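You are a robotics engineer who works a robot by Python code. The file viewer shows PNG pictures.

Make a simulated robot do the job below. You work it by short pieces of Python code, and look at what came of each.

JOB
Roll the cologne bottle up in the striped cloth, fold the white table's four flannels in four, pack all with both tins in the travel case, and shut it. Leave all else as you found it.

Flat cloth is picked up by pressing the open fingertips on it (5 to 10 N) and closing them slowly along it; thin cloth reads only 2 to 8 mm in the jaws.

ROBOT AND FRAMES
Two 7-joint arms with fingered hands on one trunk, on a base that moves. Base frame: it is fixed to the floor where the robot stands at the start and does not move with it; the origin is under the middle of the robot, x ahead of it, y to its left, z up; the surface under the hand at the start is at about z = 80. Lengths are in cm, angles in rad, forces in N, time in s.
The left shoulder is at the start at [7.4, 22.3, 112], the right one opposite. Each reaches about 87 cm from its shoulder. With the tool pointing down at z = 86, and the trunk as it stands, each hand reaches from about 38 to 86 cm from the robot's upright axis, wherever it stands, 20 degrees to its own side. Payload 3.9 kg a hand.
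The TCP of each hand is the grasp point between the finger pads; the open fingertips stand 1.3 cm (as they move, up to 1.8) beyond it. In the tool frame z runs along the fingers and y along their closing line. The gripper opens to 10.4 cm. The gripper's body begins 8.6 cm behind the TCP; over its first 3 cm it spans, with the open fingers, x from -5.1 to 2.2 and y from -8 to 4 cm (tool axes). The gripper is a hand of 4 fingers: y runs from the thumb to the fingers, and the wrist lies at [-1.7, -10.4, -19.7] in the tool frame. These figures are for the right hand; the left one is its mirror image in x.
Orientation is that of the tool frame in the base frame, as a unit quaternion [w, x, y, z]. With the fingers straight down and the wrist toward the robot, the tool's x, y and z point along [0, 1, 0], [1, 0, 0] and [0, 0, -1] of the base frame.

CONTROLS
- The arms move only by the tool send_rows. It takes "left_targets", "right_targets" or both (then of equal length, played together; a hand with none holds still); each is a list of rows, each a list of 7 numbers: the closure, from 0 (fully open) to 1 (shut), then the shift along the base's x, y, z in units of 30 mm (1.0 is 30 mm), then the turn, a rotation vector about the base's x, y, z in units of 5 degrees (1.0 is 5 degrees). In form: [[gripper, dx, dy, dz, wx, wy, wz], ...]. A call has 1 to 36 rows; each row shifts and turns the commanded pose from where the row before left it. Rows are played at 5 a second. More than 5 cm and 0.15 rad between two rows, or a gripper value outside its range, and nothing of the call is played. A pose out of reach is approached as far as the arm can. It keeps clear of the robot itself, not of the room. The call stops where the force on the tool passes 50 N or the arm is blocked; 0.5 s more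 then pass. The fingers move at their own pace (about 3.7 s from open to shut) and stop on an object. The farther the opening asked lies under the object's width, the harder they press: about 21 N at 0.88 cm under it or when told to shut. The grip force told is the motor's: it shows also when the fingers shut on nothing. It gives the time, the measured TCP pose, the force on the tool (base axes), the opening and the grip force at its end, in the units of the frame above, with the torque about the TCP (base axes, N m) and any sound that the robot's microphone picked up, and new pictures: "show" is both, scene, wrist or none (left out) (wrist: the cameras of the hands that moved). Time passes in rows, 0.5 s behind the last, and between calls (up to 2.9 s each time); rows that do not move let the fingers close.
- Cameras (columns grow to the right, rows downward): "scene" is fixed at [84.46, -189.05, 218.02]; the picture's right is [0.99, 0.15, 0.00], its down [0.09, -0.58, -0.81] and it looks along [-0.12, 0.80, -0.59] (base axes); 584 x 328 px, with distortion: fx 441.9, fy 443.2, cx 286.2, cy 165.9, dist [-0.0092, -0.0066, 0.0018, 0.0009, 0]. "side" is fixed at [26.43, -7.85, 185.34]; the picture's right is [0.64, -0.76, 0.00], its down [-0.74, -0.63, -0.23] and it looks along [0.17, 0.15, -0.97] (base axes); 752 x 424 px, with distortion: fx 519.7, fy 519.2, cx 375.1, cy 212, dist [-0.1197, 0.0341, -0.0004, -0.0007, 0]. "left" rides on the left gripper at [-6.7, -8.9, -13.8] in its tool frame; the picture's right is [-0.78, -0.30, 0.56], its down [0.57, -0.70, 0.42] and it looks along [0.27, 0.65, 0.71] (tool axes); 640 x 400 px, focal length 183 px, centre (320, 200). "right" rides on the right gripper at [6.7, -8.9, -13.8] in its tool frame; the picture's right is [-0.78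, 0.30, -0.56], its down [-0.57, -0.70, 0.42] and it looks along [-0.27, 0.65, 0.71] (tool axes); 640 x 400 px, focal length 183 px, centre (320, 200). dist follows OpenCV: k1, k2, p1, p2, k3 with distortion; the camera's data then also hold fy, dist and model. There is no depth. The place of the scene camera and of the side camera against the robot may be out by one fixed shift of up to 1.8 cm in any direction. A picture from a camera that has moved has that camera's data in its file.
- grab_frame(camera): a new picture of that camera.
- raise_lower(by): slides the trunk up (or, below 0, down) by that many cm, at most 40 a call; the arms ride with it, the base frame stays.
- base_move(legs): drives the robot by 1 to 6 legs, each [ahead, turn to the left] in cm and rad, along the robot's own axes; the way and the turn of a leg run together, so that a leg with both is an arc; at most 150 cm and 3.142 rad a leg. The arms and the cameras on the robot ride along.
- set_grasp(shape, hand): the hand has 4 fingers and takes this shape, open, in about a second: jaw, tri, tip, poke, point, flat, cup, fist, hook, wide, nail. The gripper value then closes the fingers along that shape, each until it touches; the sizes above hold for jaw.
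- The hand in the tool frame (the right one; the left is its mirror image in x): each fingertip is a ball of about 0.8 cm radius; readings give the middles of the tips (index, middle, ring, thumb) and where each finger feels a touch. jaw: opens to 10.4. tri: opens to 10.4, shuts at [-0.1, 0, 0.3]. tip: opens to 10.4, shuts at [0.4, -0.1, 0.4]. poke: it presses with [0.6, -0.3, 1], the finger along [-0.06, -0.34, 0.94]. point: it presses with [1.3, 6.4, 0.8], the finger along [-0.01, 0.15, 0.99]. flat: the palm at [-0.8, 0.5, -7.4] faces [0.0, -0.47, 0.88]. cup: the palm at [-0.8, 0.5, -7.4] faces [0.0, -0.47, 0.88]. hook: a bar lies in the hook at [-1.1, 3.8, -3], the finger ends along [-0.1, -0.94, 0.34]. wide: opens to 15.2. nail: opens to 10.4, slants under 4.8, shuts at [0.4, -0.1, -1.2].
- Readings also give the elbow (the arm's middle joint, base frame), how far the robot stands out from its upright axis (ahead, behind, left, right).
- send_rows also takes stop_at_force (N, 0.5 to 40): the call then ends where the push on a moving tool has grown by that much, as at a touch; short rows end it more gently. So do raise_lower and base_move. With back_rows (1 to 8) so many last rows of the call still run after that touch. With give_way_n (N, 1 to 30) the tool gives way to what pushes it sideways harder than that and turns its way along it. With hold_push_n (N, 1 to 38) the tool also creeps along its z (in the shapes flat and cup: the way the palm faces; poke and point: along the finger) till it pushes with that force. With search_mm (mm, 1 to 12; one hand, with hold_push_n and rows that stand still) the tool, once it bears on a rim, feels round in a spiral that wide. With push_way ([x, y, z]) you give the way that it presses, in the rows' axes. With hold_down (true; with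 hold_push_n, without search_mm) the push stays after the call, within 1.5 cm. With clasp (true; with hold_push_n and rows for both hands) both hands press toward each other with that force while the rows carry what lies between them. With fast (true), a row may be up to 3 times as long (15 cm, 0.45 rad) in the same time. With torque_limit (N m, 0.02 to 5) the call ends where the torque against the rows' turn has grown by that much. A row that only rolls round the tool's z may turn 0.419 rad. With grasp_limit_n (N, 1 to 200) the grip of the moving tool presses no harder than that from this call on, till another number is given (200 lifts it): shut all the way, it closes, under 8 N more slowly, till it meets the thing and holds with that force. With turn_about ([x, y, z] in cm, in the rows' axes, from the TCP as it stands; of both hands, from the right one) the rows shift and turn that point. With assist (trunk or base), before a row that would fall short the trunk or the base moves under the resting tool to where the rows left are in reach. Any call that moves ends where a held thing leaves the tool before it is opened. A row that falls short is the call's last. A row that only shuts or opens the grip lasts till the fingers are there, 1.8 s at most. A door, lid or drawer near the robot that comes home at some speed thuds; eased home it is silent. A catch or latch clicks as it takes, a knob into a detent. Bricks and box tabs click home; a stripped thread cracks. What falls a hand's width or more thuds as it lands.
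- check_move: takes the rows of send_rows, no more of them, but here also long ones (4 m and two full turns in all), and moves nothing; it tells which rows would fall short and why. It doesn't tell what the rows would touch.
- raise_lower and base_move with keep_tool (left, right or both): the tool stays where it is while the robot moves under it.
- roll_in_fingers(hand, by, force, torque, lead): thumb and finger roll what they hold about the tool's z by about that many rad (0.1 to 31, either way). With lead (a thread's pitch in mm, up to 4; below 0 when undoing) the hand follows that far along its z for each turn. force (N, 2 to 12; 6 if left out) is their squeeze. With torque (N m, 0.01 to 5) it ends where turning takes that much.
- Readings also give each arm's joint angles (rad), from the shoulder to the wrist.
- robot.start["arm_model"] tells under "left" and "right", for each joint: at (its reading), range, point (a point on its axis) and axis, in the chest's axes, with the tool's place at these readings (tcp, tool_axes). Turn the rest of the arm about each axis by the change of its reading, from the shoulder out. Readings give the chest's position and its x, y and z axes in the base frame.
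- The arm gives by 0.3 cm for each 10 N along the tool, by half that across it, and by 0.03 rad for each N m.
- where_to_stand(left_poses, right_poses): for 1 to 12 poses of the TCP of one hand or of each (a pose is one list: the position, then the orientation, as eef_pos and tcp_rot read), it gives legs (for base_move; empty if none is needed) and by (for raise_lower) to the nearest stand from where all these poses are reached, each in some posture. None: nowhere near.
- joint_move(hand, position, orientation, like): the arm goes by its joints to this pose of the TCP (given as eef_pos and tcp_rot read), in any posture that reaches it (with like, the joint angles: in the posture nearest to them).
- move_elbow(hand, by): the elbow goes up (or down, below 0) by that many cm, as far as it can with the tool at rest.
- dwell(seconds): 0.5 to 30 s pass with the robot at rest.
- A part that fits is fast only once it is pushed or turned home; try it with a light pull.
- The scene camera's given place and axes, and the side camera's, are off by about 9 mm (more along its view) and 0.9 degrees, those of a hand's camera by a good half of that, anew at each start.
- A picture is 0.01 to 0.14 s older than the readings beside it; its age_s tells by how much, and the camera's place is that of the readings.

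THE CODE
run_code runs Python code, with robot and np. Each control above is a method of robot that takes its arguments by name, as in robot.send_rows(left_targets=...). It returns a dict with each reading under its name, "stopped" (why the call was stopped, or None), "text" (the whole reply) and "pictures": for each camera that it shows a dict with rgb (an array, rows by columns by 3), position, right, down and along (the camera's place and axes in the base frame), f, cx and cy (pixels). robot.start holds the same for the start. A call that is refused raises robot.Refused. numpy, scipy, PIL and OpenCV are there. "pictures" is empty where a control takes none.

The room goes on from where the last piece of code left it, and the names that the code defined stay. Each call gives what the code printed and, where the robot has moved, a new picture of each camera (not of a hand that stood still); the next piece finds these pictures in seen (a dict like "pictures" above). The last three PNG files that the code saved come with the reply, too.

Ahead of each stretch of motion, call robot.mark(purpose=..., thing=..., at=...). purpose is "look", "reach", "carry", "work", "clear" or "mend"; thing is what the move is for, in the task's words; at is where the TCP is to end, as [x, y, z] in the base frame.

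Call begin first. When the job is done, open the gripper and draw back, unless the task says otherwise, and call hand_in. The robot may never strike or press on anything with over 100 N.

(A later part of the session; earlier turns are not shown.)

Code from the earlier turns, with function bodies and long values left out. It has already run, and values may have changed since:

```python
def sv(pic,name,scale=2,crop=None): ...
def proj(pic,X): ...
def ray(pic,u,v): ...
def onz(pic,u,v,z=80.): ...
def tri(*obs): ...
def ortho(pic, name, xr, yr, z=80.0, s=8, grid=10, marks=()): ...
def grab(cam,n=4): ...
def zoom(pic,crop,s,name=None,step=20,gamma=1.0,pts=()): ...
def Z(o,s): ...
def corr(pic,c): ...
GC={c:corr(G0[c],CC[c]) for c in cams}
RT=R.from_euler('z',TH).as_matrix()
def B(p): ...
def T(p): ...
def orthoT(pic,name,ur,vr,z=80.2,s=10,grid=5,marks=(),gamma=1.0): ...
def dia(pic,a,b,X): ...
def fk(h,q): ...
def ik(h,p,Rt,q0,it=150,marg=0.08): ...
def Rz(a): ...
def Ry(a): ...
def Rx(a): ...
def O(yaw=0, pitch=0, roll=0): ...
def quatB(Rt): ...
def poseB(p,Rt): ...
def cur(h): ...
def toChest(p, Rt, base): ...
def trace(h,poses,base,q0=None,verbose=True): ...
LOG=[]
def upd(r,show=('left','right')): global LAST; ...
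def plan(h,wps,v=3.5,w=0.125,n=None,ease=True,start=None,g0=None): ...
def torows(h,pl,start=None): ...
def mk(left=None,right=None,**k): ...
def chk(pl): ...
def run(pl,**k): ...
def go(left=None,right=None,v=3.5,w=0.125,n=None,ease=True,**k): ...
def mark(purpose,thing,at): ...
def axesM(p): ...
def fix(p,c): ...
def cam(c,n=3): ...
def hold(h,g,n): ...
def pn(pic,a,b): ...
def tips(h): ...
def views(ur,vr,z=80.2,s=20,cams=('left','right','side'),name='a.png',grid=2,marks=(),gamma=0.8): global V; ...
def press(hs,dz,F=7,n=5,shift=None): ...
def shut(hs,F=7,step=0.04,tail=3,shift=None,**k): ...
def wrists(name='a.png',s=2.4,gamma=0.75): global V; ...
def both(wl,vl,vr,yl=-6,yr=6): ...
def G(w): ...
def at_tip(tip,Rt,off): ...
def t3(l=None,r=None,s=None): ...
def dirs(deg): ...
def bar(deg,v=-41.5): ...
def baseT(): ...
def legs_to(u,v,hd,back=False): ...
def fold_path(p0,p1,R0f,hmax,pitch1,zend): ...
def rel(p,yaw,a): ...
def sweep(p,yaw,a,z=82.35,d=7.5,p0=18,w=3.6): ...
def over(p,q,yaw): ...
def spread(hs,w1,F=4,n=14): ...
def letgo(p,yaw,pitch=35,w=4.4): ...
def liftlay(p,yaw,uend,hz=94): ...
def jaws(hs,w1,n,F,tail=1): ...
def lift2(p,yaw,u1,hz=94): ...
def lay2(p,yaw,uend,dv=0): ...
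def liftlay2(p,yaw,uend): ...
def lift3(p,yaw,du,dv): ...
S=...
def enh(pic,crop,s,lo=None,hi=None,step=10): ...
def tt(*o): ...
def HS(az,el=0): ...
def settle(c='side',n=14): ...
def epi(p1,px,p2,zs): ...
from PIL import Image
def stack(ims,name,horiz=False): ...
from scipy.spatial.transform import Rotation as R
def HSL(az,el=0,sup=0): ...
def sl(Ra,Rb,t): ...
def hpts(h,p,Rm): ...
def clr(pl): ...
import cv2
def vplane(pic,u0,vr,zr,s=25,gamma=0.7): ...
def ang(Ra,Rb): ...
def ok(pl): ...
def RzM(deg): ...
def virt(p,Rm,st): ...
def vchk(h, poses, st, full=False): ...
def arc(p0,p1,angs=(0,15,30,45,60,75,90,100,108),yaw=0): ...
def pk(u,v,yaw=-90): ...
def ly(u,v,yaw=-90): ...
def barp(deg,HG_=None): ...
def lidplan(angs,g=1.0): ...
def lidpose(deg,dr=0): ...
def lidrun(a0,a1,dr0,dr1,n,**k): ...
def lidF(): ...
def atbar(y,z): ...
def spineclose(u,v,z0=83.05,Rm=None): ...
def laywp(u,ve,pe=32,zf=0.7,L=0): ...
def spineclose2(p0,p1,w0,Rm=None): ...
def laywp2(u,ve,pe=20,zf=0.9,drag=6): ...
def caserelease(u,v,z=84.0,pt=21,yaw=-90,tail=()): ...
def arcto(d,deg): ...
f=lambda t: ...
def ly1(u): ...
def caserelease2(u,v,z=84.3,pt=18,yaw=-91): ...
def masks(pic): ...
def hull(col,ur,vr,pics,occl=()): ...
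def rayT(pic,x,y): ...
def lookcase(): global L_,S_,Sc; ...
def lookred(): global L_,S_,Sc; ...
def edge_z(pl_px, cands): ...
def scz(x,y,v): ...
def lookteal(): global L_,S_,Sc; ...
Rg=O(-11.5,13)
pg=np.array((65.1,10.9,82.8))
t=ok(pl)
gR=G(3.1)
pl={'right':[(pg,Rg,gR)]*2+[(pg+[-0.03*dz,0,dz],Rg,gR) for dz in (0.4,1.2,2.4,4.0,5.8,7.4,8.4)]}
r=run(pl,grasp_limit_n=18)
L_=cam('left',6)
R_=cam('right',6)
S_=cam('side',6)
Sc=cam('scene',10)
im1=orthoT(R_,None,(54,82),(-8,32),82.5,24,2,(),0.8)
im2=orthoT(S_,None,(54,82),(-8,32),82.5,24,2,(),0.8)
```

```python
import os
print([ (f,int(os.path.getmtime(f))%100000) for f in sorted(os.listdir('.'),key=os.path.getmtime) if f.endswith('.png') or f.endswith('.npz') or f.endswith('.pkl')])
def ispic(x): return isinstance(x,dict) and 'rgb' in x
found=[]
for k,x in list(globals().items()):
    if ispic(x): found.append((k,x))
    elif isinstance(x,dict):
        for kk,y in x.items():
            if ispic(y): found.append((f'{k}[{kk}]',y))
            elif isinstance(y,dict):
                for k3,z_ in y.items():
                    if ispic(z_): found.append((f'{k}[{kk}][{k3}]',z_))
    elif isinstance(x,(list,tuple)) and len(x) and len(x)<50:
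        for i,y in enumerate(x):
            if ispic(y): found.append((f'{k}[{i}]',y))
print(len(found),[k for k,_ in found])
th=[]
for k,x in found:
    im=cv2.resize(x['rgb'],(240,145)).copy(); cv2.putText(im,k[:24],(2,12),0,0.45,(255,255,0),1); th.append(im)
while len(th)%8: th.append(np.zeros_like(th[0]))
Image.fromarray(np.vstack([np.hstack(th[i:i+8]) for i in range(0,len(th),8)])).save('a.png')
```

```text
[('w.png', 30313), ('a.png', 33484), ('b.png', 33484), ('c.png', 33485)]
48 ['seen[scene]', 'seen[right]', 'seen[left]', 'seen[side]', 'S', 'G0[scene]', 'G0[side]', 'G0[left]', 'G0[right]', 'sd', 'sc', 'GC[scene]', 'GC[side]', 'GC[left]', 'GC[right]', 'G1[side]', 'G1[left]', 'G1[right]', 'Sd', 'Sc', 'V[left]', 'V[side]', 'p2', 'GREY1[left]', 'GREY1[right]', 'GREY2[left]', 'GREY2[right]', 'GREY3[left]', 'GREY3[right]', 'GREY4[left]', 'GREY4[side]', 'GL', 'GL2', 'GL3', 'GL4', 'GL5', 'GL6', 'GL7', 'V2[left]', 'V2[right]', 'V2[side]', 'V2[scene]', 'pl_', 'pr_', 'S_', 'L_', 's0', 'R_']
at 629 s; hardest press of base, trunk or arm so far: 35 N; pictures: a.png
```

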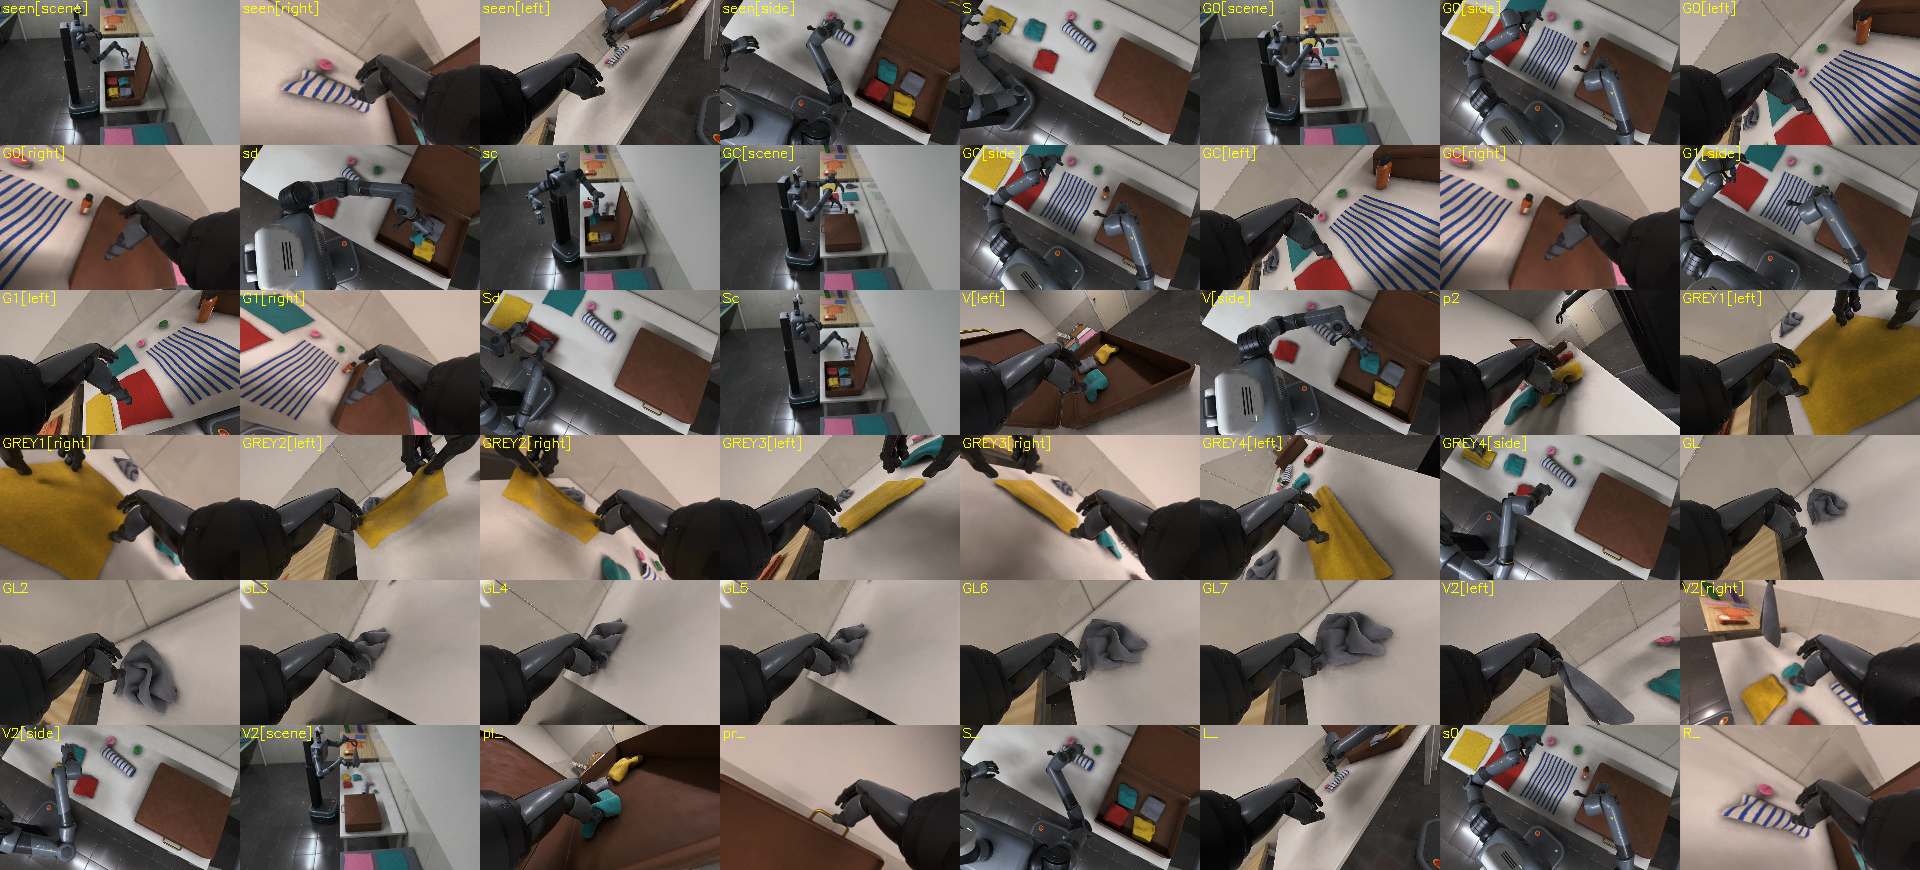

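```python
def parse(txt):
    d={}
    for l in txt.split('\n'):
        if ':' in l:
            k,v_=l.split(':',1)
            try: d[k]=eval(v_)
            except Exception: d[k]=v_
    return d
for i,txt in enumerate(LOG[:26]):
    d=parse(txt)
    if 'right_eef_pos' not in d: continue
    q=d['right_tcp_rot']; Rm=RT.T@R.from_quat([*q[1:],q[0]]).as_matrix()
    print(i,d['time_s'],T(d['right_eef_pos']).round(1),'x',Rm[:,0].round(2),'y',Rm[:,1].round(2),'z',Rm[:,2].round(2),'w',d['right_grip_width'],'gf',d['right_grasp_force'],'F',T(d['right_contact_force']).round(1),'| L',T(d['left_eef_pos']).round(1),d['left_grip_width'])
g=fix(GC['left'],'left') if 'fixed' not in GC['left'] else GC['left']
stack([zoom(GC['left'],(400,10,520,150),6,None,10,0.8),zoom(GC['right'],(180,100,280,220),7,None,10,0.8)],'a.png',True)
```

```text
0 1.5 [ 50.  -21.1 109.7] x [ 0.23  0.97 -0.  ] y [ 0.97 -0.23  0.  ] z [-0. -0. -1.] w 10.37 gf 0.0 F [0.  0.2 0. ] | L [ 56.9  20.5 107.5] 10.37
1 3.1 [ 48.5  -8.7 109.9] x [ 0.01  1.   -0.  ] y [ 1.   -0.01  0.  ] z [ 0. -0. -1.] w 10.37 gf 0.0 F [-0.1 -0.2  0.4] | L [ 45.8  33.4 107.6] 10.37
2 6.8 [ 48.6  -8.7 109.8] x [ 0.01  1.   -0.  ] y [ 1.   -0.01  0.  ] z [ 0. -0. -1.] w 10.37 gf 0.1 F [-0.1 -0.2  0.4] | L [64.2 -2.5 89.8] 8.32
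3 10.9 [ 48.6  -8.7 109.8] x [ 0.01  1.   -0.  ] y [ 1.   -0.01  0.  ] z [ 0. -0. -1.] w 10.37 gf 0.0 F [-0.2 -0.1  0.2] | L [ 64.  -10.4  86.7] 3.78
4 14.5 [ 48.6  -8.7 109.8] x [ 0.01  1.   -0.  ] y [ 1.   -0.01  0.  ] z [ 0. -0. -1.] w 10.37 gf 0.1 F [0.  0.  0.3] | L [46.4  9.3 85. ] 3.68
5 16.3 [ 48.6  -8.7 109.8] x [ 0.01  1.   -0.  ] y [ 1.   -0.01  0.  ] z [ 0. -0. -1.] w 10.37 gf 0.1 F [-0.5 -0.1  0. ] | L [46.   8.9 82.8] 3.68
6 19.2 [ 48.6  -8.7 109.8] x [ 0.01  1.   -0.  ] y [ 1.   -0.01  0.  ] z [ 0. -0. -1.] w 10.37 gf 0.0 F [-0.4  0.1  0.1] | L [46.   8.  88.2] 5.44
7 22.4 [37.2 -0.4 83.4] x [-0.1   0.99  0.  ] y [ 0.99  0.1  -0.  ] z [-0.  0. -1.] w 3.65 gf 0.1 F [0.  0.  0.1] | L [37.3 19.5 83.3] 3.65
8 24.0 [37.3 -0.4 81.2] x [-0.1   0.99  0.  ] y [0.99 0.1  0.  ] z [ 0.  0. -1.] w 3.62 gf 0.0 F [ 0.3 -0.6  7.2] | L [37.4 19.5 81.2] 3.65
9 28.3 [37.3 -0.4 81.1] x [-0.1   0.99  0.01] y [0.99 0.1  0.01] z [ 0.01  0.01 -1.  ] w 0.35 gf 20.8 F [0.8 1.8 8.2] | L [37.4 19.4 81.2] 0.48
10 30.7 [43.  -0.5 86.3] x [-0.1   0.99  0.03] y [ 0.94  0.11 -0.31] z [-0.31 -0.01 -0.95] w 0.29 gf 21.5 F [-0.   0.3  0.3] | L [42.9 19.5 86.2] 0.35
11 32.4 [47.3 -0.6 85. ] x [-0.08  0.99  0.06] y [ 0.81  0.1  -0.57] z [-0.58  0.   -0.82] w 0.0 gf 3.6 F [ 0.1 -0.   0.1] | L [47.4 19.6 85. ] 0.35
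12 34.8 [49.1 -0.6 87.9] x [-0.08  0.99  0.06] y [ 0.81  0.1  -0.57] z [-0.58  0.   -0.82] w 2.14 gf 0.1 F [ 0.2 -0.1  0. ] | L [50.9 20.  86.5] 2.69
13 38.8 [39.1  7.9 89.1] x [-0.  1. -0.] y [0.88 0.   0.47] z [ 0.47 -0.   -0.88] w 9.86 gf 0.1 F [-0.3  0.1 -0.1] | L [50. 31. 96.] 3.97
14 39.7 [39.   8.  89.1] x [-0.  1. -0.] y [0.88 0.   0.47] z [ 0.47 -0.   -0.88] w 0.0 gf 0.1 F [-0.4  0.2  0.1] | L [50. 31. 96.] 3.97
15 40.6 [39.  8. 89.] x [-0.  1. -0.] y [0.88 0.   0.47] z [ 0.47 -0.   -0.88] w 9.98 gf 0.0 F [-0.6  0.1  0. ] | L [50. 31. 96.] 3.97
16 43.5 [45.  -0.4 84.7] x [-0.1   0.99  0.  ] y [0.96 0.1  0.24] z [ 0.24  0.03 -0.97] w 4.83 gf 0.0 F [-0.4  0.1  0.1] | L [48.2 19.2 84.6] 4.64
17 46.2 [41.2 -0.8 82.2] x [-0.11  0.99  0.  ] y [0.96 0.1  0.25] z [ 0.25  0.03 -0.97] w 4.83 gf 0.1 F [-0.5  0.3  0.1] | L [43.5 19.2 82.2] 4.58
18 47.8 [44.4 -0.6 82.4] x [-0.11  0.99 -0.  ] y [0.96 0.1  0.25] z [ 0.24  0.03 -0.97] w 4.83 gf 0.1 F [-0.5  0.   0.1] | L [43.4 19.2 82.2] 4.7
19 49.0 [44.4 -0.6 82.1] x [-0.1   0.99 -0.  ] y [0.96 0.1  0.24] z [ 0.24  0.03 -0.97] w 4.83 gf 0.0 F [-0.6 -0.7  3.2] | L [43.4 19.2 82.2] 4.7
20 51.6 [37.  -0.6 82.2] x [-0.11  0.99  0.  ] y [0.96 0.1  0.25] z [ 0.24  0.03 -0.97] w 4.9 gf 0.0 F [ 0.2 -0.   1.6] | L [37.7 19.2 82.3] 4.7
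21 53.4 [37.5 -0.2 81.4] x [-0.17  0.99  0.  ] y [ 0.99  0.17 -0.  ] z [-0.  0. -1.] w 5.79 gf 0.0 F [0.  0.1 0.3] | L [36.4 18.3 85.2] 3.68
22 54.7 [37.5 -0.2 81.4] x [-0.17  0.99  0.  ] y [ 0.99  0.17 -0.  ] z [-0.  0. -1.] w 5.79 gf 0.1 F [-0.3 -0.   0.4] | L [36.2 14.4 86.5] 3.74
23 55.6 [37.6 -0.2 81.4] x [-0.17  0.99  0.  ] y [ 0.99  0.17 -0.  ] z [-0.  0. -1.] w 5.79 gf 0.0 F [-0.4 -0.   0.5] | L [36.2 14.5 86.5] 9.57
24 60.6 [37.6 -0.2 81.4] x [-0.17  0.99  0.  ] y [ 0.99  0.17 -0.  ] z [-0.  0. -1.] w 5.79 gf 0.1 F [-0.2  0.   0.3] | L [36.2 14.5 86.5] 2.59
25 62.2 [37.5 -0.2 81.4] x [-0.17  0.99  0.  ] y [ 0.99  0.17 -0.  ] z [-0.  0. -1.] w 5.79 gf 0.1 F [-0.1  0.   0.2] | L [36.6 14.6 81.8] 3.3
at 629 s; hardest press of base, trunk or arm so far: 35 N; pictures: a.png
```

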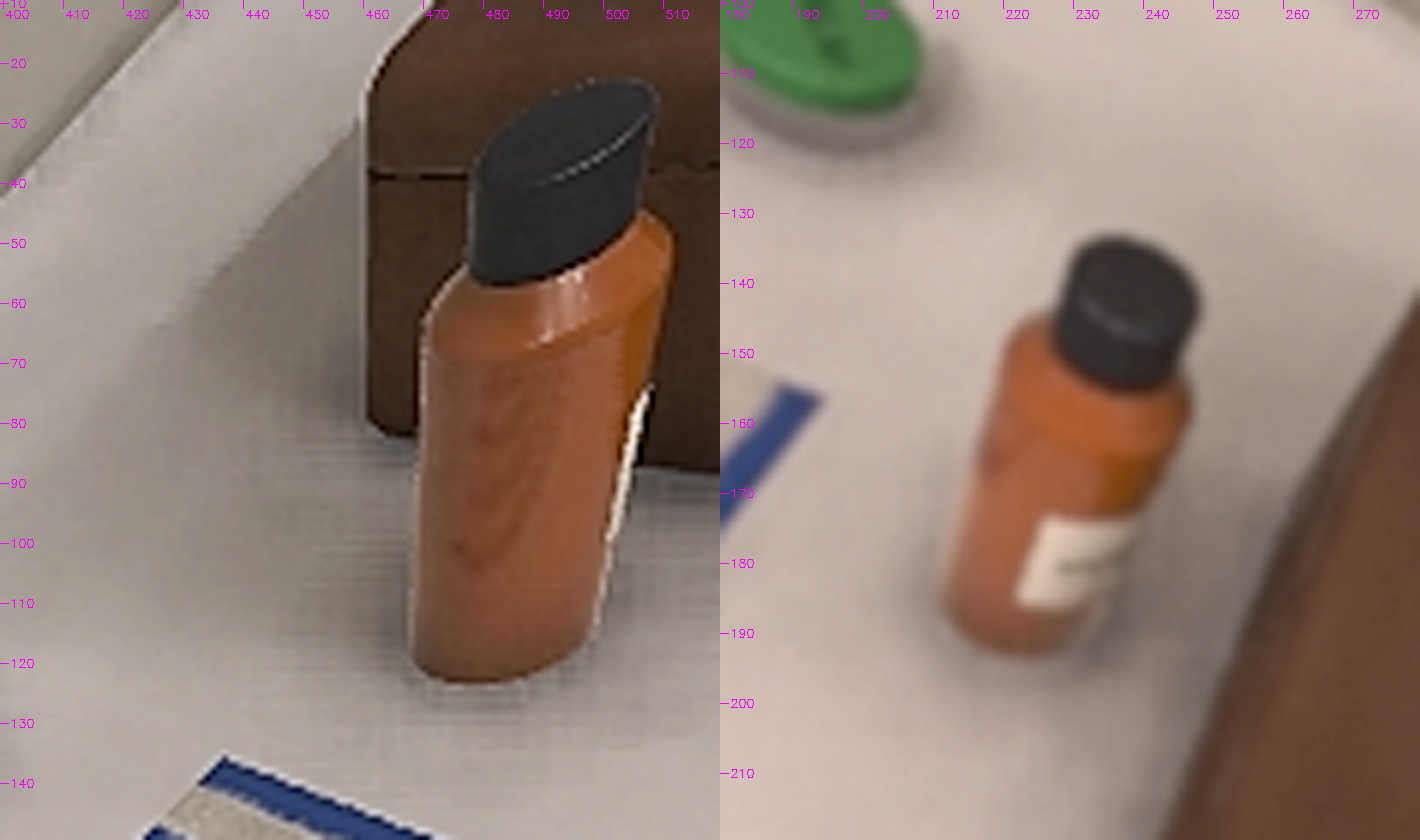

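```python
def lp(i,h='left'):
    d=parse(LOG[i]); q=d[h+'_tcp_rot']; return T(d[h+'_eef_pos']),RT.T@R.from_quat([*q[1:],q[0]]).as_matrix(),d
pa,Ra,da=lp(3); pb,Rb,db=lp(5)
print(pa.round(1),Ra.round(2),da['left_fingertips']); print(pb.round(1),Rb.round(2))
# bottle in the start pictures
gl,gr=fix(GC['left'],'left'),fix(GC['right'],'right')
print('cap top',tt((gl,494,32),(gr,238.5,141)),'shoulder',tt((gl,491,56),(gr,233,156)),'base',tt((gl,484,112),(gr,222,184)))
for nm,z in (('base',80),('shoulder',88.5),('top',92)):
    X=np.array([64,-10.4,z]); print(nm,(pb+Rb@(Ra.T@(X-pa))).round(1))
for i in range(26,48):
    d=parse(LOG[i])
    if 'right_eef_pos' in d: print(i,d['time_s'],'R',T(d['right_eef_pos']).round(1),d['right_shape'],d['right_grip_width'],T(d['right_contact_force']).round(1),'| L',T(d['left_eef_pos']).round(1),d['left_shape'],d['left_grip_width'])
im=orthoT(fix(S,'side'),None,(54,82),(-8,32),83,24,2,(),0.8); stack([im],'a.png')
```

```text
[ 64.  -10.4  86.7] [[-0.    1.   -0.01]
 [ 0.38 -0.   -0.93]
 [-0.93 -0.   -0.38]] [[-0.89, 2.74, 0.42], [1.15, 2.8, 0.34], [3.1, 2.23, 0.05], [-0.01, -2.62, 0.35]]
[46.   8.9 82.8] [[ 0.01  1.    0.01]
 [ 0.93 -0.02  0.37]
 [ 0.37  0.   -0.93]]
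cap top (array([ 65.05, -11.2 ,  92.93]), [0.21, 0.21]) shoulder (array([ 64.94, -11.29,  89.62]), [0.03, 0.03]) base (array([ 65.07, -11.29,  79.56]), [0.08, 0.08])
base [46.1 15.6 82.7]
shoulder [46.   7.1 82.7]
top [45.9  3.6 82.7]
26 65.1 R [37.6 -0.2 81.4]  jaw 5.79 [-0.1  0.   0.3] | L [36.9 14.6 81.8]  tip 0.51
27 66.2 R [37.6 -0.2 81.2]  jaw 5.76 [-1.  -0.5  7.5] | L [36.9 14.6 81.8]  tip 0.51
28 70.7 R [37.7 -0.1 81.2]  jaw 0.9 [1.1 0.4 8.6] | L [36.9 14.6 81.8]  tip 0.51
29 73.4 R [42.8  0.6 85.6]  jaw 0.51 [-0.2 -0.1 -0.1] | L [40.5 15.  88.3]  tip 0.51
30 76.7 R [50.9  2.1 82.8]  jaw 0.51 [-0.4 -0.4  1.2] | L [48.4 16.8 82.5]  tip 0.51
31 79.8 R [54.6  1.9 88.8]  jaw 3.62 [-0.1 -0.1 -0.2] | L [51.7 20.6 88.5]  tip 2.94
32 83.0 R [42. 11. 89.]  jaw 10.3 [-0.5  0.2 -0.1] | L [51. 33. 94.]  tip 3.94
33 83.9 R [41.9 11.1 89.1]  flat 9.6 [-0.4 -0.2  0.3] | L [51. 33. 94.]  tip 3.94
34 85.4 R [40.4 12.  80.2]  flat 9.6 [-0.8  0.3  0.1] | L [51.  33.  94.1]  tip 3.94
35 86.9 R [41.  11.5 77.6]  flat 0.0 [-0.3  0.1  0.6] | L [51. 33. 94.]  tip 3.94
36 89.4 R [48.8 13.3 77.3]  flat 0.0 [-1.8  0.3  4.2] | L [50.9 32.9 94.1]  tip 3.94
37 92.2 R [45.4 19.  80.2]  flat 0.0 [-0.2 -0.1  0.1] | L [51. 33. 94.]  tip 3.94
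38 93.9 R [45.1 19.1 78.6]  flat 0.0 [0.3 0.4 4. ] | L [50.9 33.  94. ]  tip 3.94
39 96.9 R [54.4 17.  78.6]  flat 0.0 [-0.6  0.1  1.9] | L [51. 33. 94.]  tip 3.94
40 99.9 R [62.6 15.3 78.7]  flat 0.0 [-0.5 -0.2  7.1] | L [50.9 32.9 94.1]  tip 3.94
41 101.6 R [52.6 16.9 79.8]  flat 0.0 [-0.3  0.3 -0.4] | L [51. 33. 94.]  tip 3.94
42 103.1 R [52.7 16.8 78.7]  flat 0.0 [0.4 1.  3.6] | L [50.9 33.  94. ]  tip 3.94
43 106.9 R [65.2 14.1 78.5]  flat 0.0 [-0.1 -1.   4.9] | L [50.9 33.  94.1]  tip 3.94
44 109.4 R [54.9  3.  89.9]  flat 0.0 [-0.1  0.1 -0.4] | L [51. 33. 94.]  tip 3.94
45 110.3 R [54.9  3.  89.8]  jaw 9.98 [-0.3  0.2 -0.2] | L [51. 33. 94.]  tip 3.94
46 112.2 R [ 50. -12.  98.]  jaw 7.39 [-0.1 -0.3  0. ] | L [50.  19.9 98. ]  tip 7.49
47 113.1 R [ 50. -12.  98.]  jaw 7.33 [-0.1 -0.2 -0.4] | L [50. 20. 98.]  jaw 9.38
at 629 s; hardest press of base, trunk or arm so far: 35 N; pictures: a.png
```

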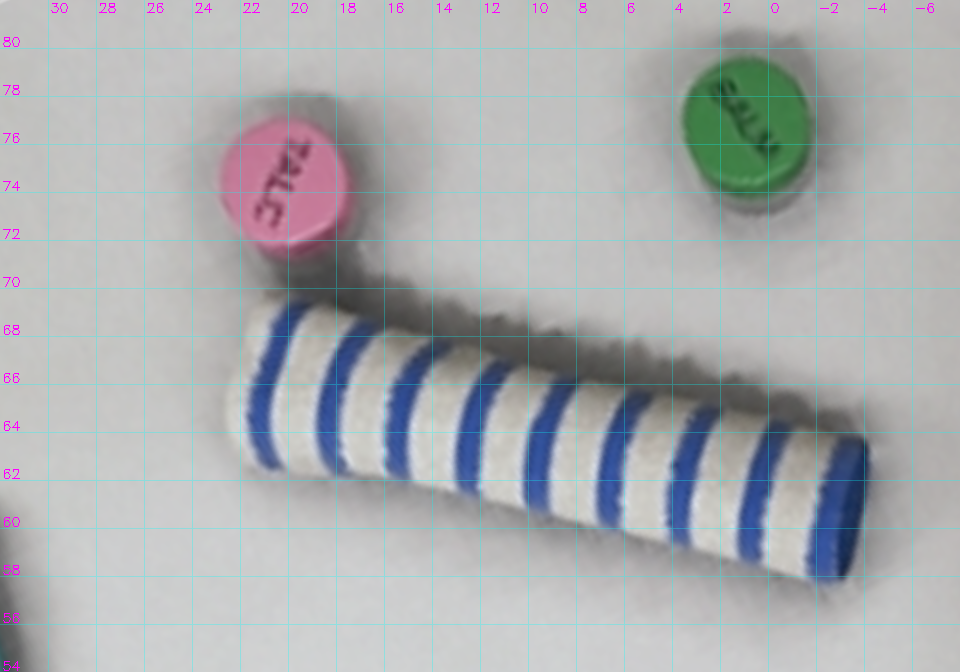

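```python
L_=cam('left',12)
print(T(L_['position']))
zoom(L_,(330,115,405,190),14,'a.png',5,0.9)
top=[(381.5,125.6),(376,130.5),(372,135),(366,141),(361,147),(356,153),(350,160),(344,166.5),(339,175)]
for x,y in top:
    p,d=rayT(L_,x,y); print((x,y),[np.round(p+d*(uu-p[0])/d[0],1) for uu in (66,67.5)])
low=[(396,133),(390,139),(383,145),(378,151.5),(373,157),(369,162),(362,166.5),(359,171),(355,177.5),(351,184)]
for x,y in low:
    p,d=rayT(L_,x,y); print('low',(x,y),[np.round(p+d*(uu-p[0])/d[0],1) for uu in (63,)])
```

```text
[ 16.27  45.91 108.48]
(381.5, 125.6) [array([66. ,  1.8, 86.1]), array([67.5,  0.4, 85.4])]
(376, 130.5) [array([66. ,  4.7, 86.4]), array([67.5,  3.4, 85.7])]
(372, 135) [array([66. ,  6.9, 86.4]), array([67.5,  5.8, 85.7])]
(366, 141) [array([66. , 10.1, 86.6]), array([67.5,  9. , 85.9])]
(361, 147) [array([66. , 12.9, 86.5]), array([67.5, 11.9, 85.8])]
(356, 153) [array([66. , 15.7, 86.4]), array([67.5, 14.8, 85.8])]
(350, 160) [array([66. , 18.9, 86.4]), array([67.5, 18.1, 85.7])]
(344, 166.5) [array([66. , 21.9, 86.4]), array([67.5, 21.2, 85.8])]
(339, 175) [array([66. , 25. , 85.8]), array([67.5, 24.4, 85.1])]
low (396, 133) [array([63. ,  0.9, 81.6])]
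low (390, 139) [array([63. ,  4.2, 81.9])]
low (383, 145) [array([63. ,  7.7, 82.4])]
low (378, 151.5) [array([63. , 10.7, 82.3])]
low (373, 157) [array([63. , 13.3, 82.4])]
low (369, 162) [array([63. , 15.6, 82.3])]
low (362, 166.5) [array([63. , 18.5, 83.1])]
low (359, 171) [array([63. , 20.3, 82.9])]
low (355, 177.5) [array([63. , 22.7, 82.5])]
low (351, 184) [array([63. , 25.1, 82.1])]
at 629 s; hardest press of base, trunk or arm so far: 35 N; pictures: a.png
```

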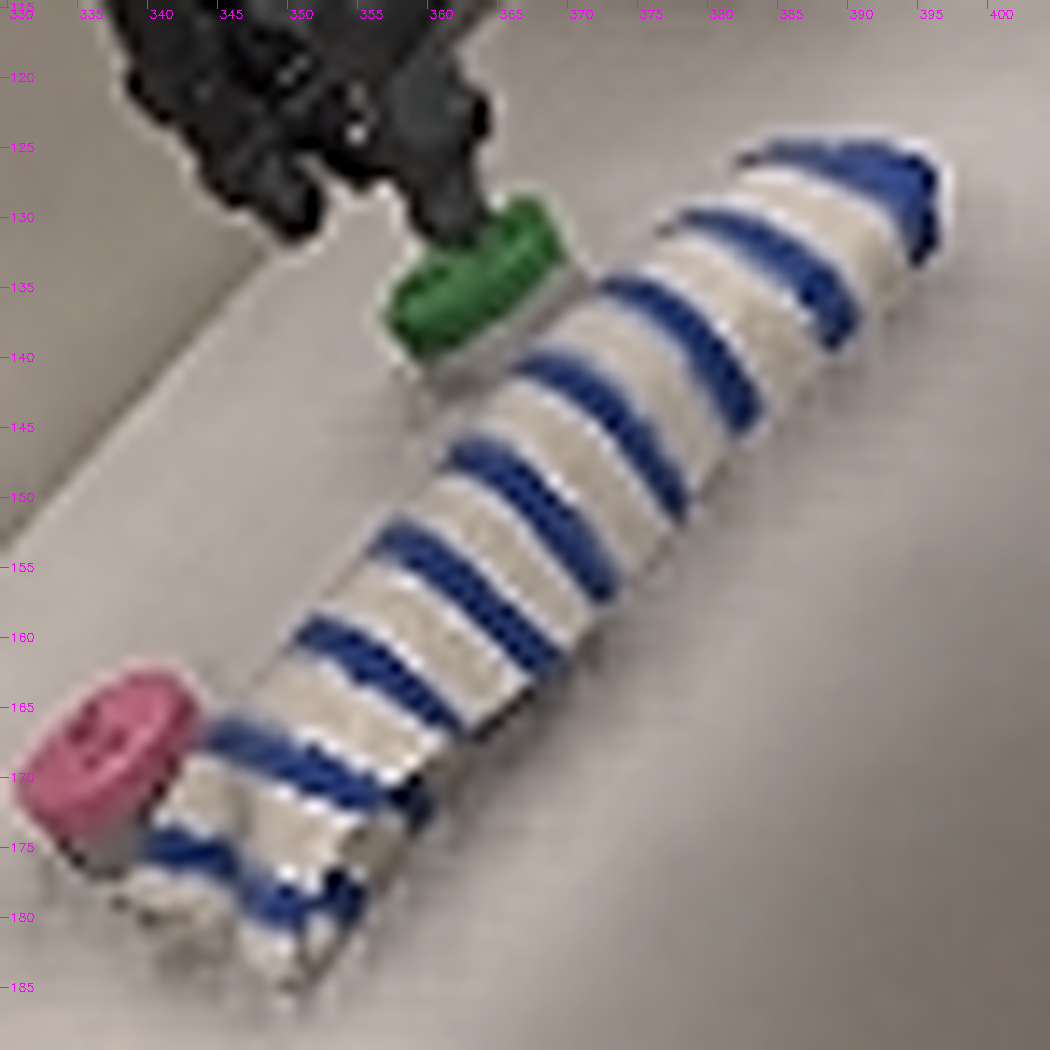

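```python
R0_=O(0,1)
pl=mk(right=[((65.9,12.8,89.3),O(-3,4),G(6.2)),((66.3,13.3,86.6),R0_,G(7.8))],v=1.6,w=0.06)
pl['right']+=[(np.array((66.3,13.3,z)),R0_,G(w)) for z,w in ((85.6,7.8),(84.6,7.5),(83.7,7.1),(82.9,6.7),(82.3,6.3))]
t=ok({'right':pl['right']+[(np.array((66.3,13.3,81.2)),R0_,G(6))]}); print(len(pl['right']),t)
if 'every row' in t:
    mark('mend','cologne bottle rolled in the striped cloth',(66.3,13.3,81.4))
    r=run(pl,grasp_limit_n=20); print(tips('right'),r.get('right_touch'))
    def lookroll():
        global L_,R_,S_,Sc
        L_=cam('left',5); R_=cam('right',3); S_=cam('side',3); Sc=cam('scene',6)
        zoom(R_,(130,110,450,370),4,'a.png',20,0.8)
        stack([zoom(L_,(325,100,425,195),9,None,10,0.8),zoom(Sc,(288,118,328,162),19,None,5,0.8)],'b.png',True)
    lookroll()
```

```text
15 every row is in reach
t 632.3 stopped: None
  right [66.27 13.26 82.32] z [ 0.02 -0.   -1.  ] y [ 1.   -0.    0.02] F [-0.27  0.17  0.4 ] w 6.21 gf 0.1 elb [ 28.64 -10.52 103.41]
   > right joints allow a turn about the tool's z of: [1.047, -1.745]
   > hardest press of base, trunk or arm so far: 35 N
[[70.22 14.18 82.03]
 [70.29 12.17 81.98]
 [70.06  9.92 82.34]
 [62.56 13.27 82.02]] None
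at 633 s; hardest press of base, trunk or arm so far: 35 N; pictures: scene, right, side, a.png, b.png
```

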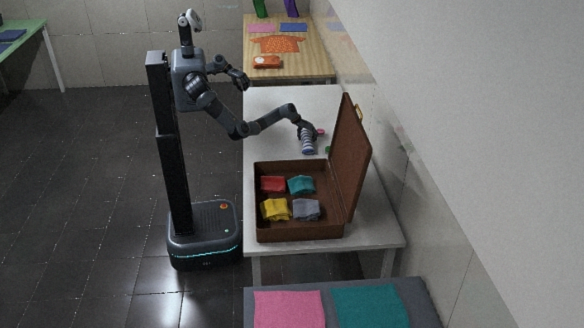

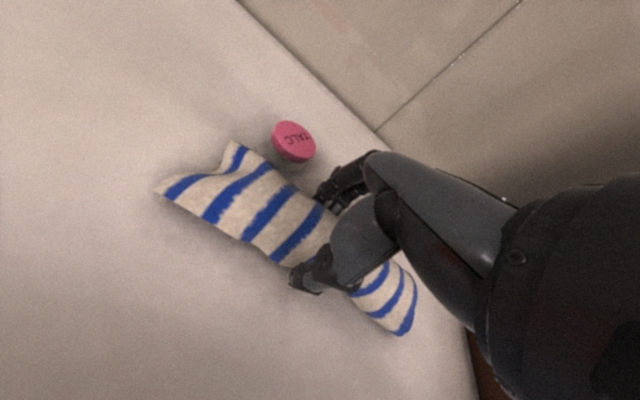

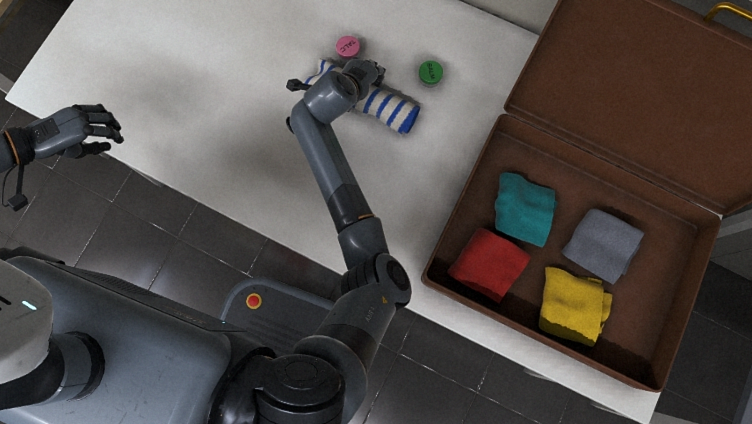

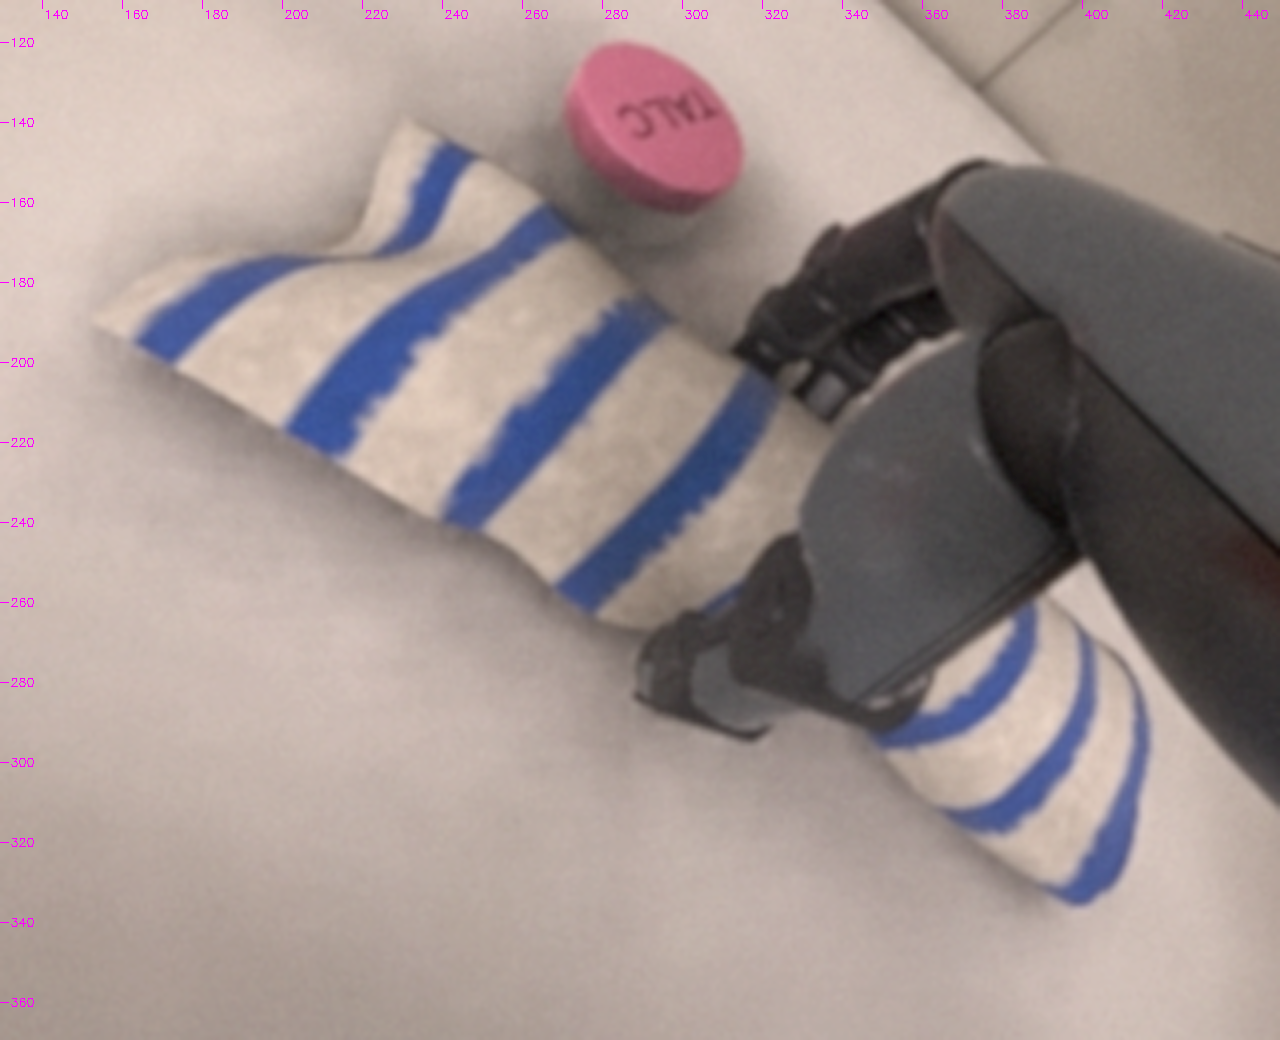

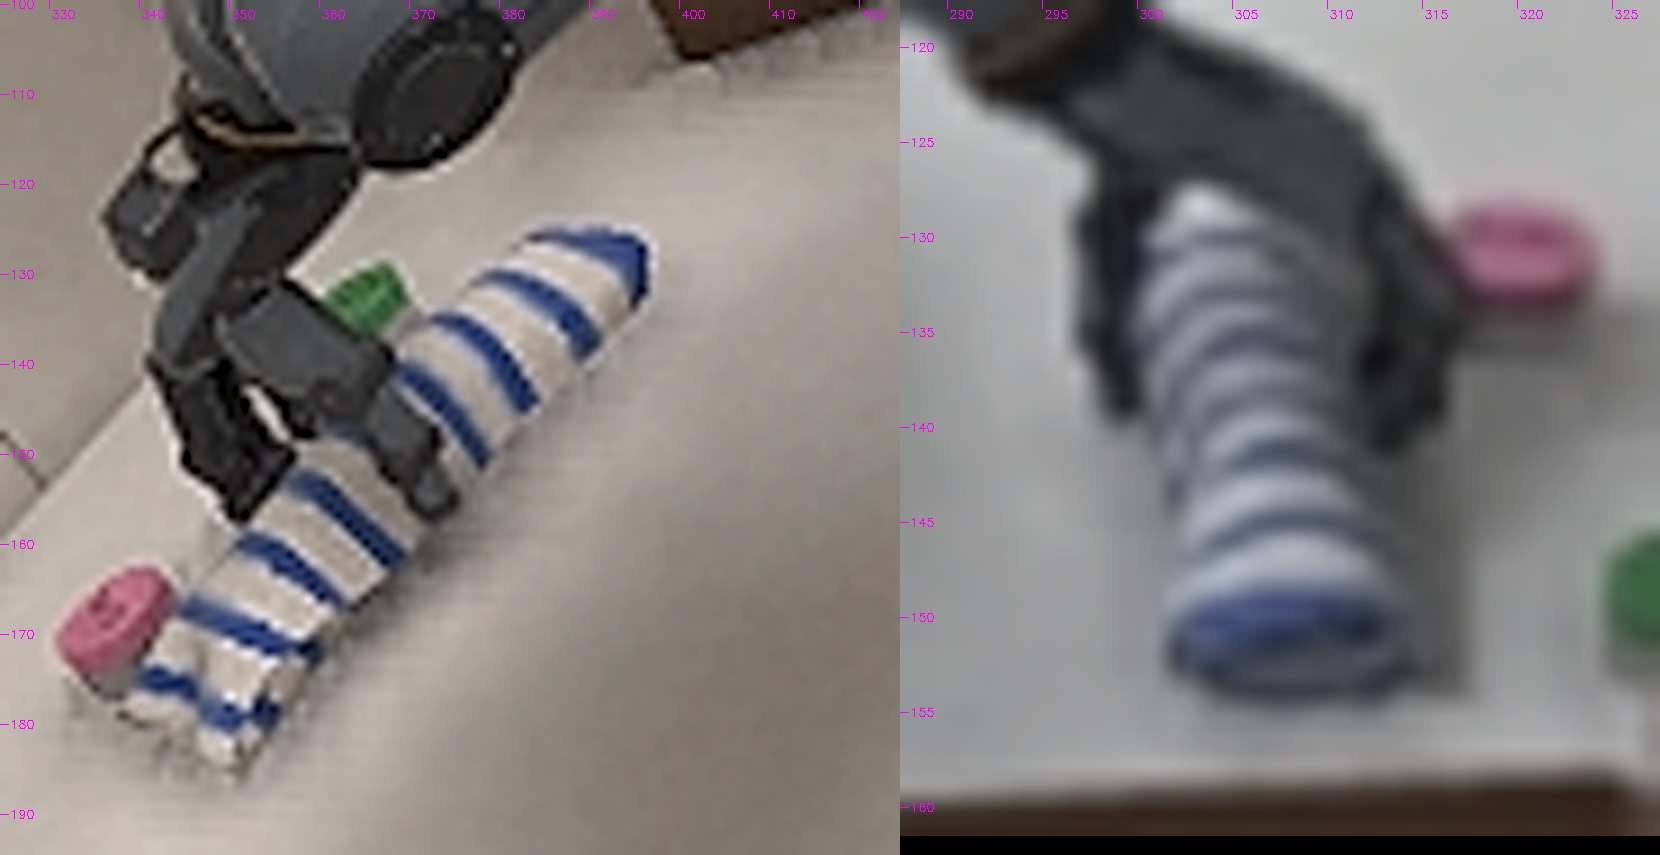

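```python
pl={'right':[(np.array((66.35,13.3,z)),R0_,G(w)) for z,w in ((82.3,5.7),(82.1,5.3),(81.8,5.2),(81.5,5.2),(81.25,5.2),(81.0,5.2),(80.8,5.2))]}
r=run(pl,stop_at_force=4); print(tips('right'),r.get('right_touch'),r['right_torque'])
lookroll()
```

```text
t 634.5 stopped: stopped in row 7 (right hand): the force on the tool changed by as much as was asked; the commanded pose now lies on the row's line, as far along as the tool got
  right [66.41 13.38 81.35] z [ 0.02  0.   -1.  ] y [ 1.   -0.    0.02] F [ 0.61 -0.04  0.3 ] w 4.26 gf 1.9 elb [ 28.6  -10.21 103.4 ]
   > right joints allow a turn about the tool's z of: [1.047, -1.571]
   > hardest press of base, trunk or arm so far: 35 N
   > stopped in row 7 (right hand): the force on the tool changed by as much as was asked; the commanded pose now lies on the row's line, as far along as the tool got
[[69.24 14.28 80.98]
 [69.16 12.33 81.07]
 [68.95 10.15 81.37]
 [63.23 13.4  80.99]] None [-0.02, 0.01, 0.04]
at 635 s; hardest press of base, trunk or arm so far: 35 N; pictures: scene, right, side, a.png, b.png
```

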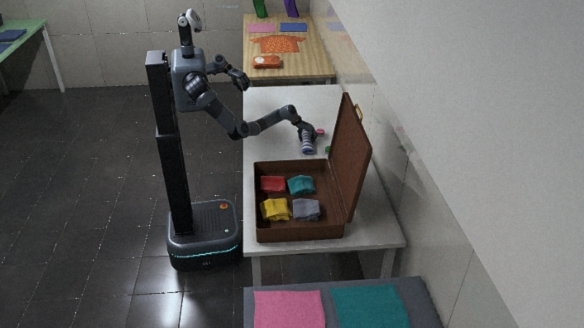

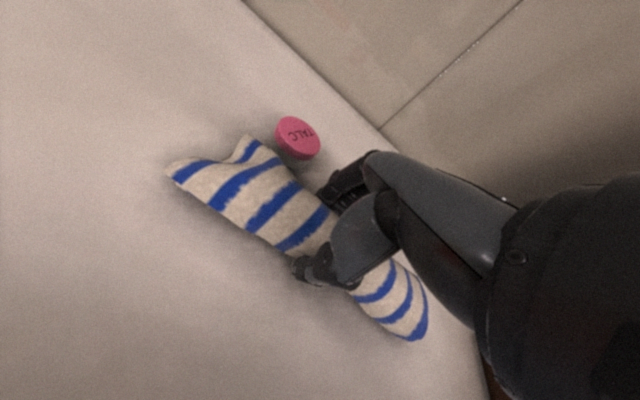

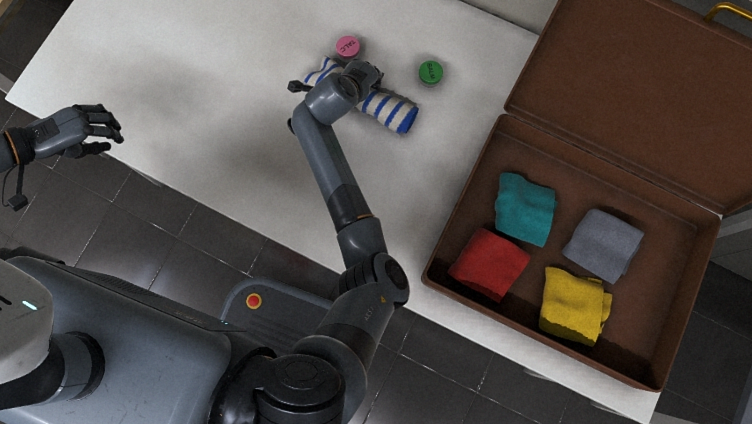

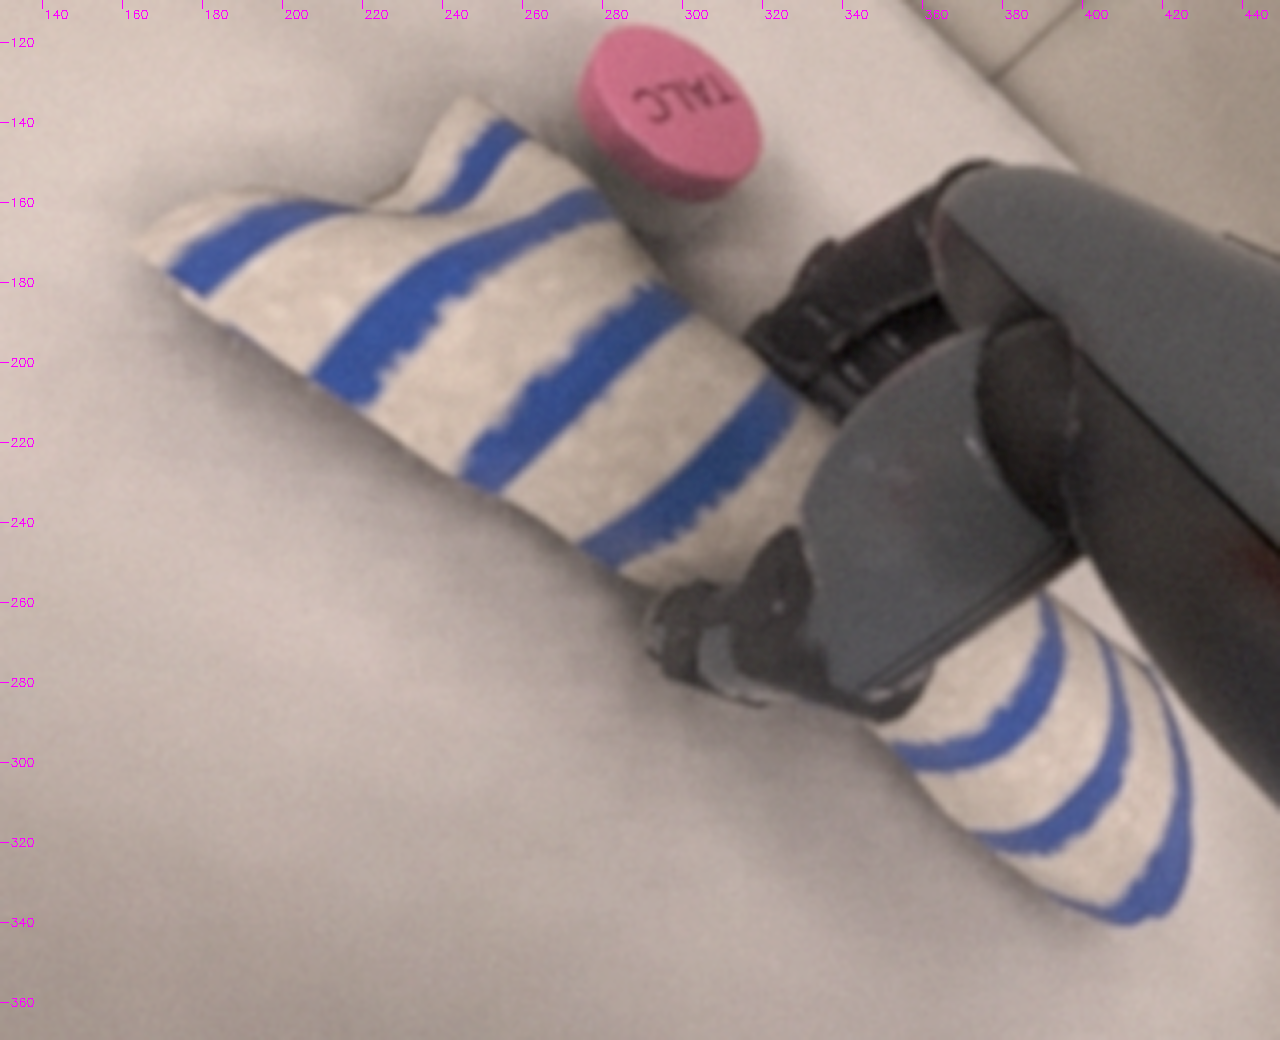

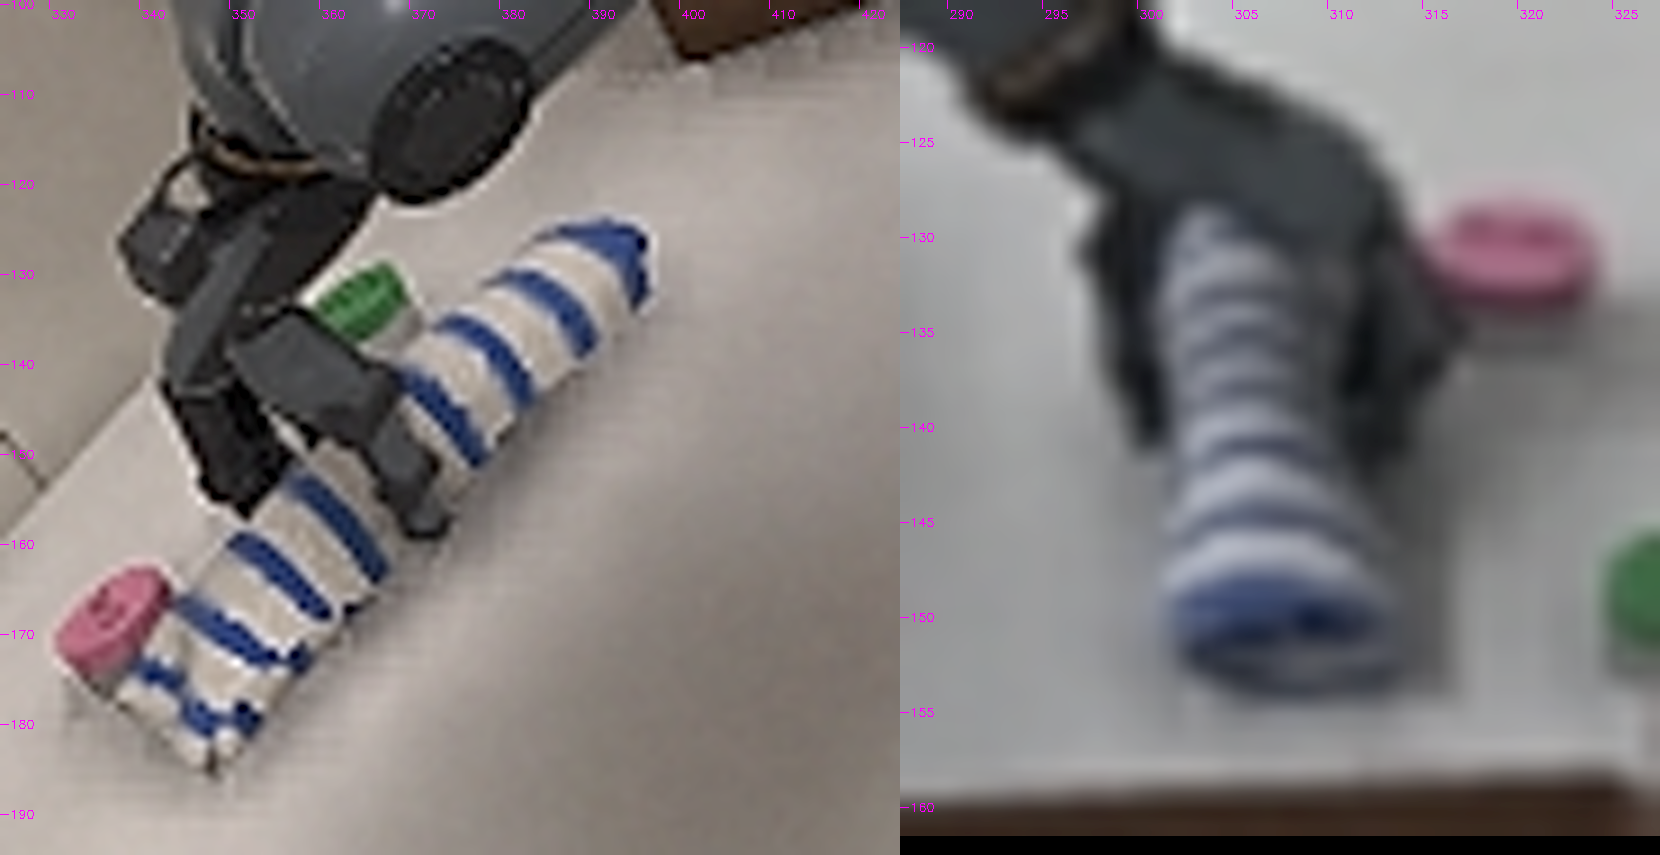

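```python
pg=np.array((66.3,13.38,81.4))
pl={'right':[(pg,R0_,G(w)) for w in (3.9,3.5,3.1,2.7,2.4,2.4,2.4,2.4,2.4)]}
r=run(pl,grasp_limit_n=22); print(tips('right'),r['right_torque'],[k for k in r if 'touch' in k],[r[k] for k in r if 'touch' in k])
lookroll()
```

```text
t 636.8 stopped: None
  right [66.29 13.37 81.34] z [ 0.02 -0.   -1.  ] y [ 1.   -0.    0.02] F [-0.54  0.33  0.2 ] w 3.71 gf 21.3 elb [ 28.6  -10.21 103.4 ]
   > left_mean force: [0.11, 0.1, -0.03]
   > right_mean force: [0.22, 0.25, 0.21]
   > right joints allow a turn about the tool's z of: [1.047, -1.571]
   > hardest press of base, trunk or arm so far: 35 N
[[68.91 14.29 80.91]
 [68.93 12.35 81.08]
 [68.9  10.21 81.26]
 [63.39 13.41 81.05]] [-0.04, -0.02, -0.02] [] []
at 639 s; hardest press of base, trunk or arm so far: 35 N; pictures: scene, right, side, a.png, b.png
```

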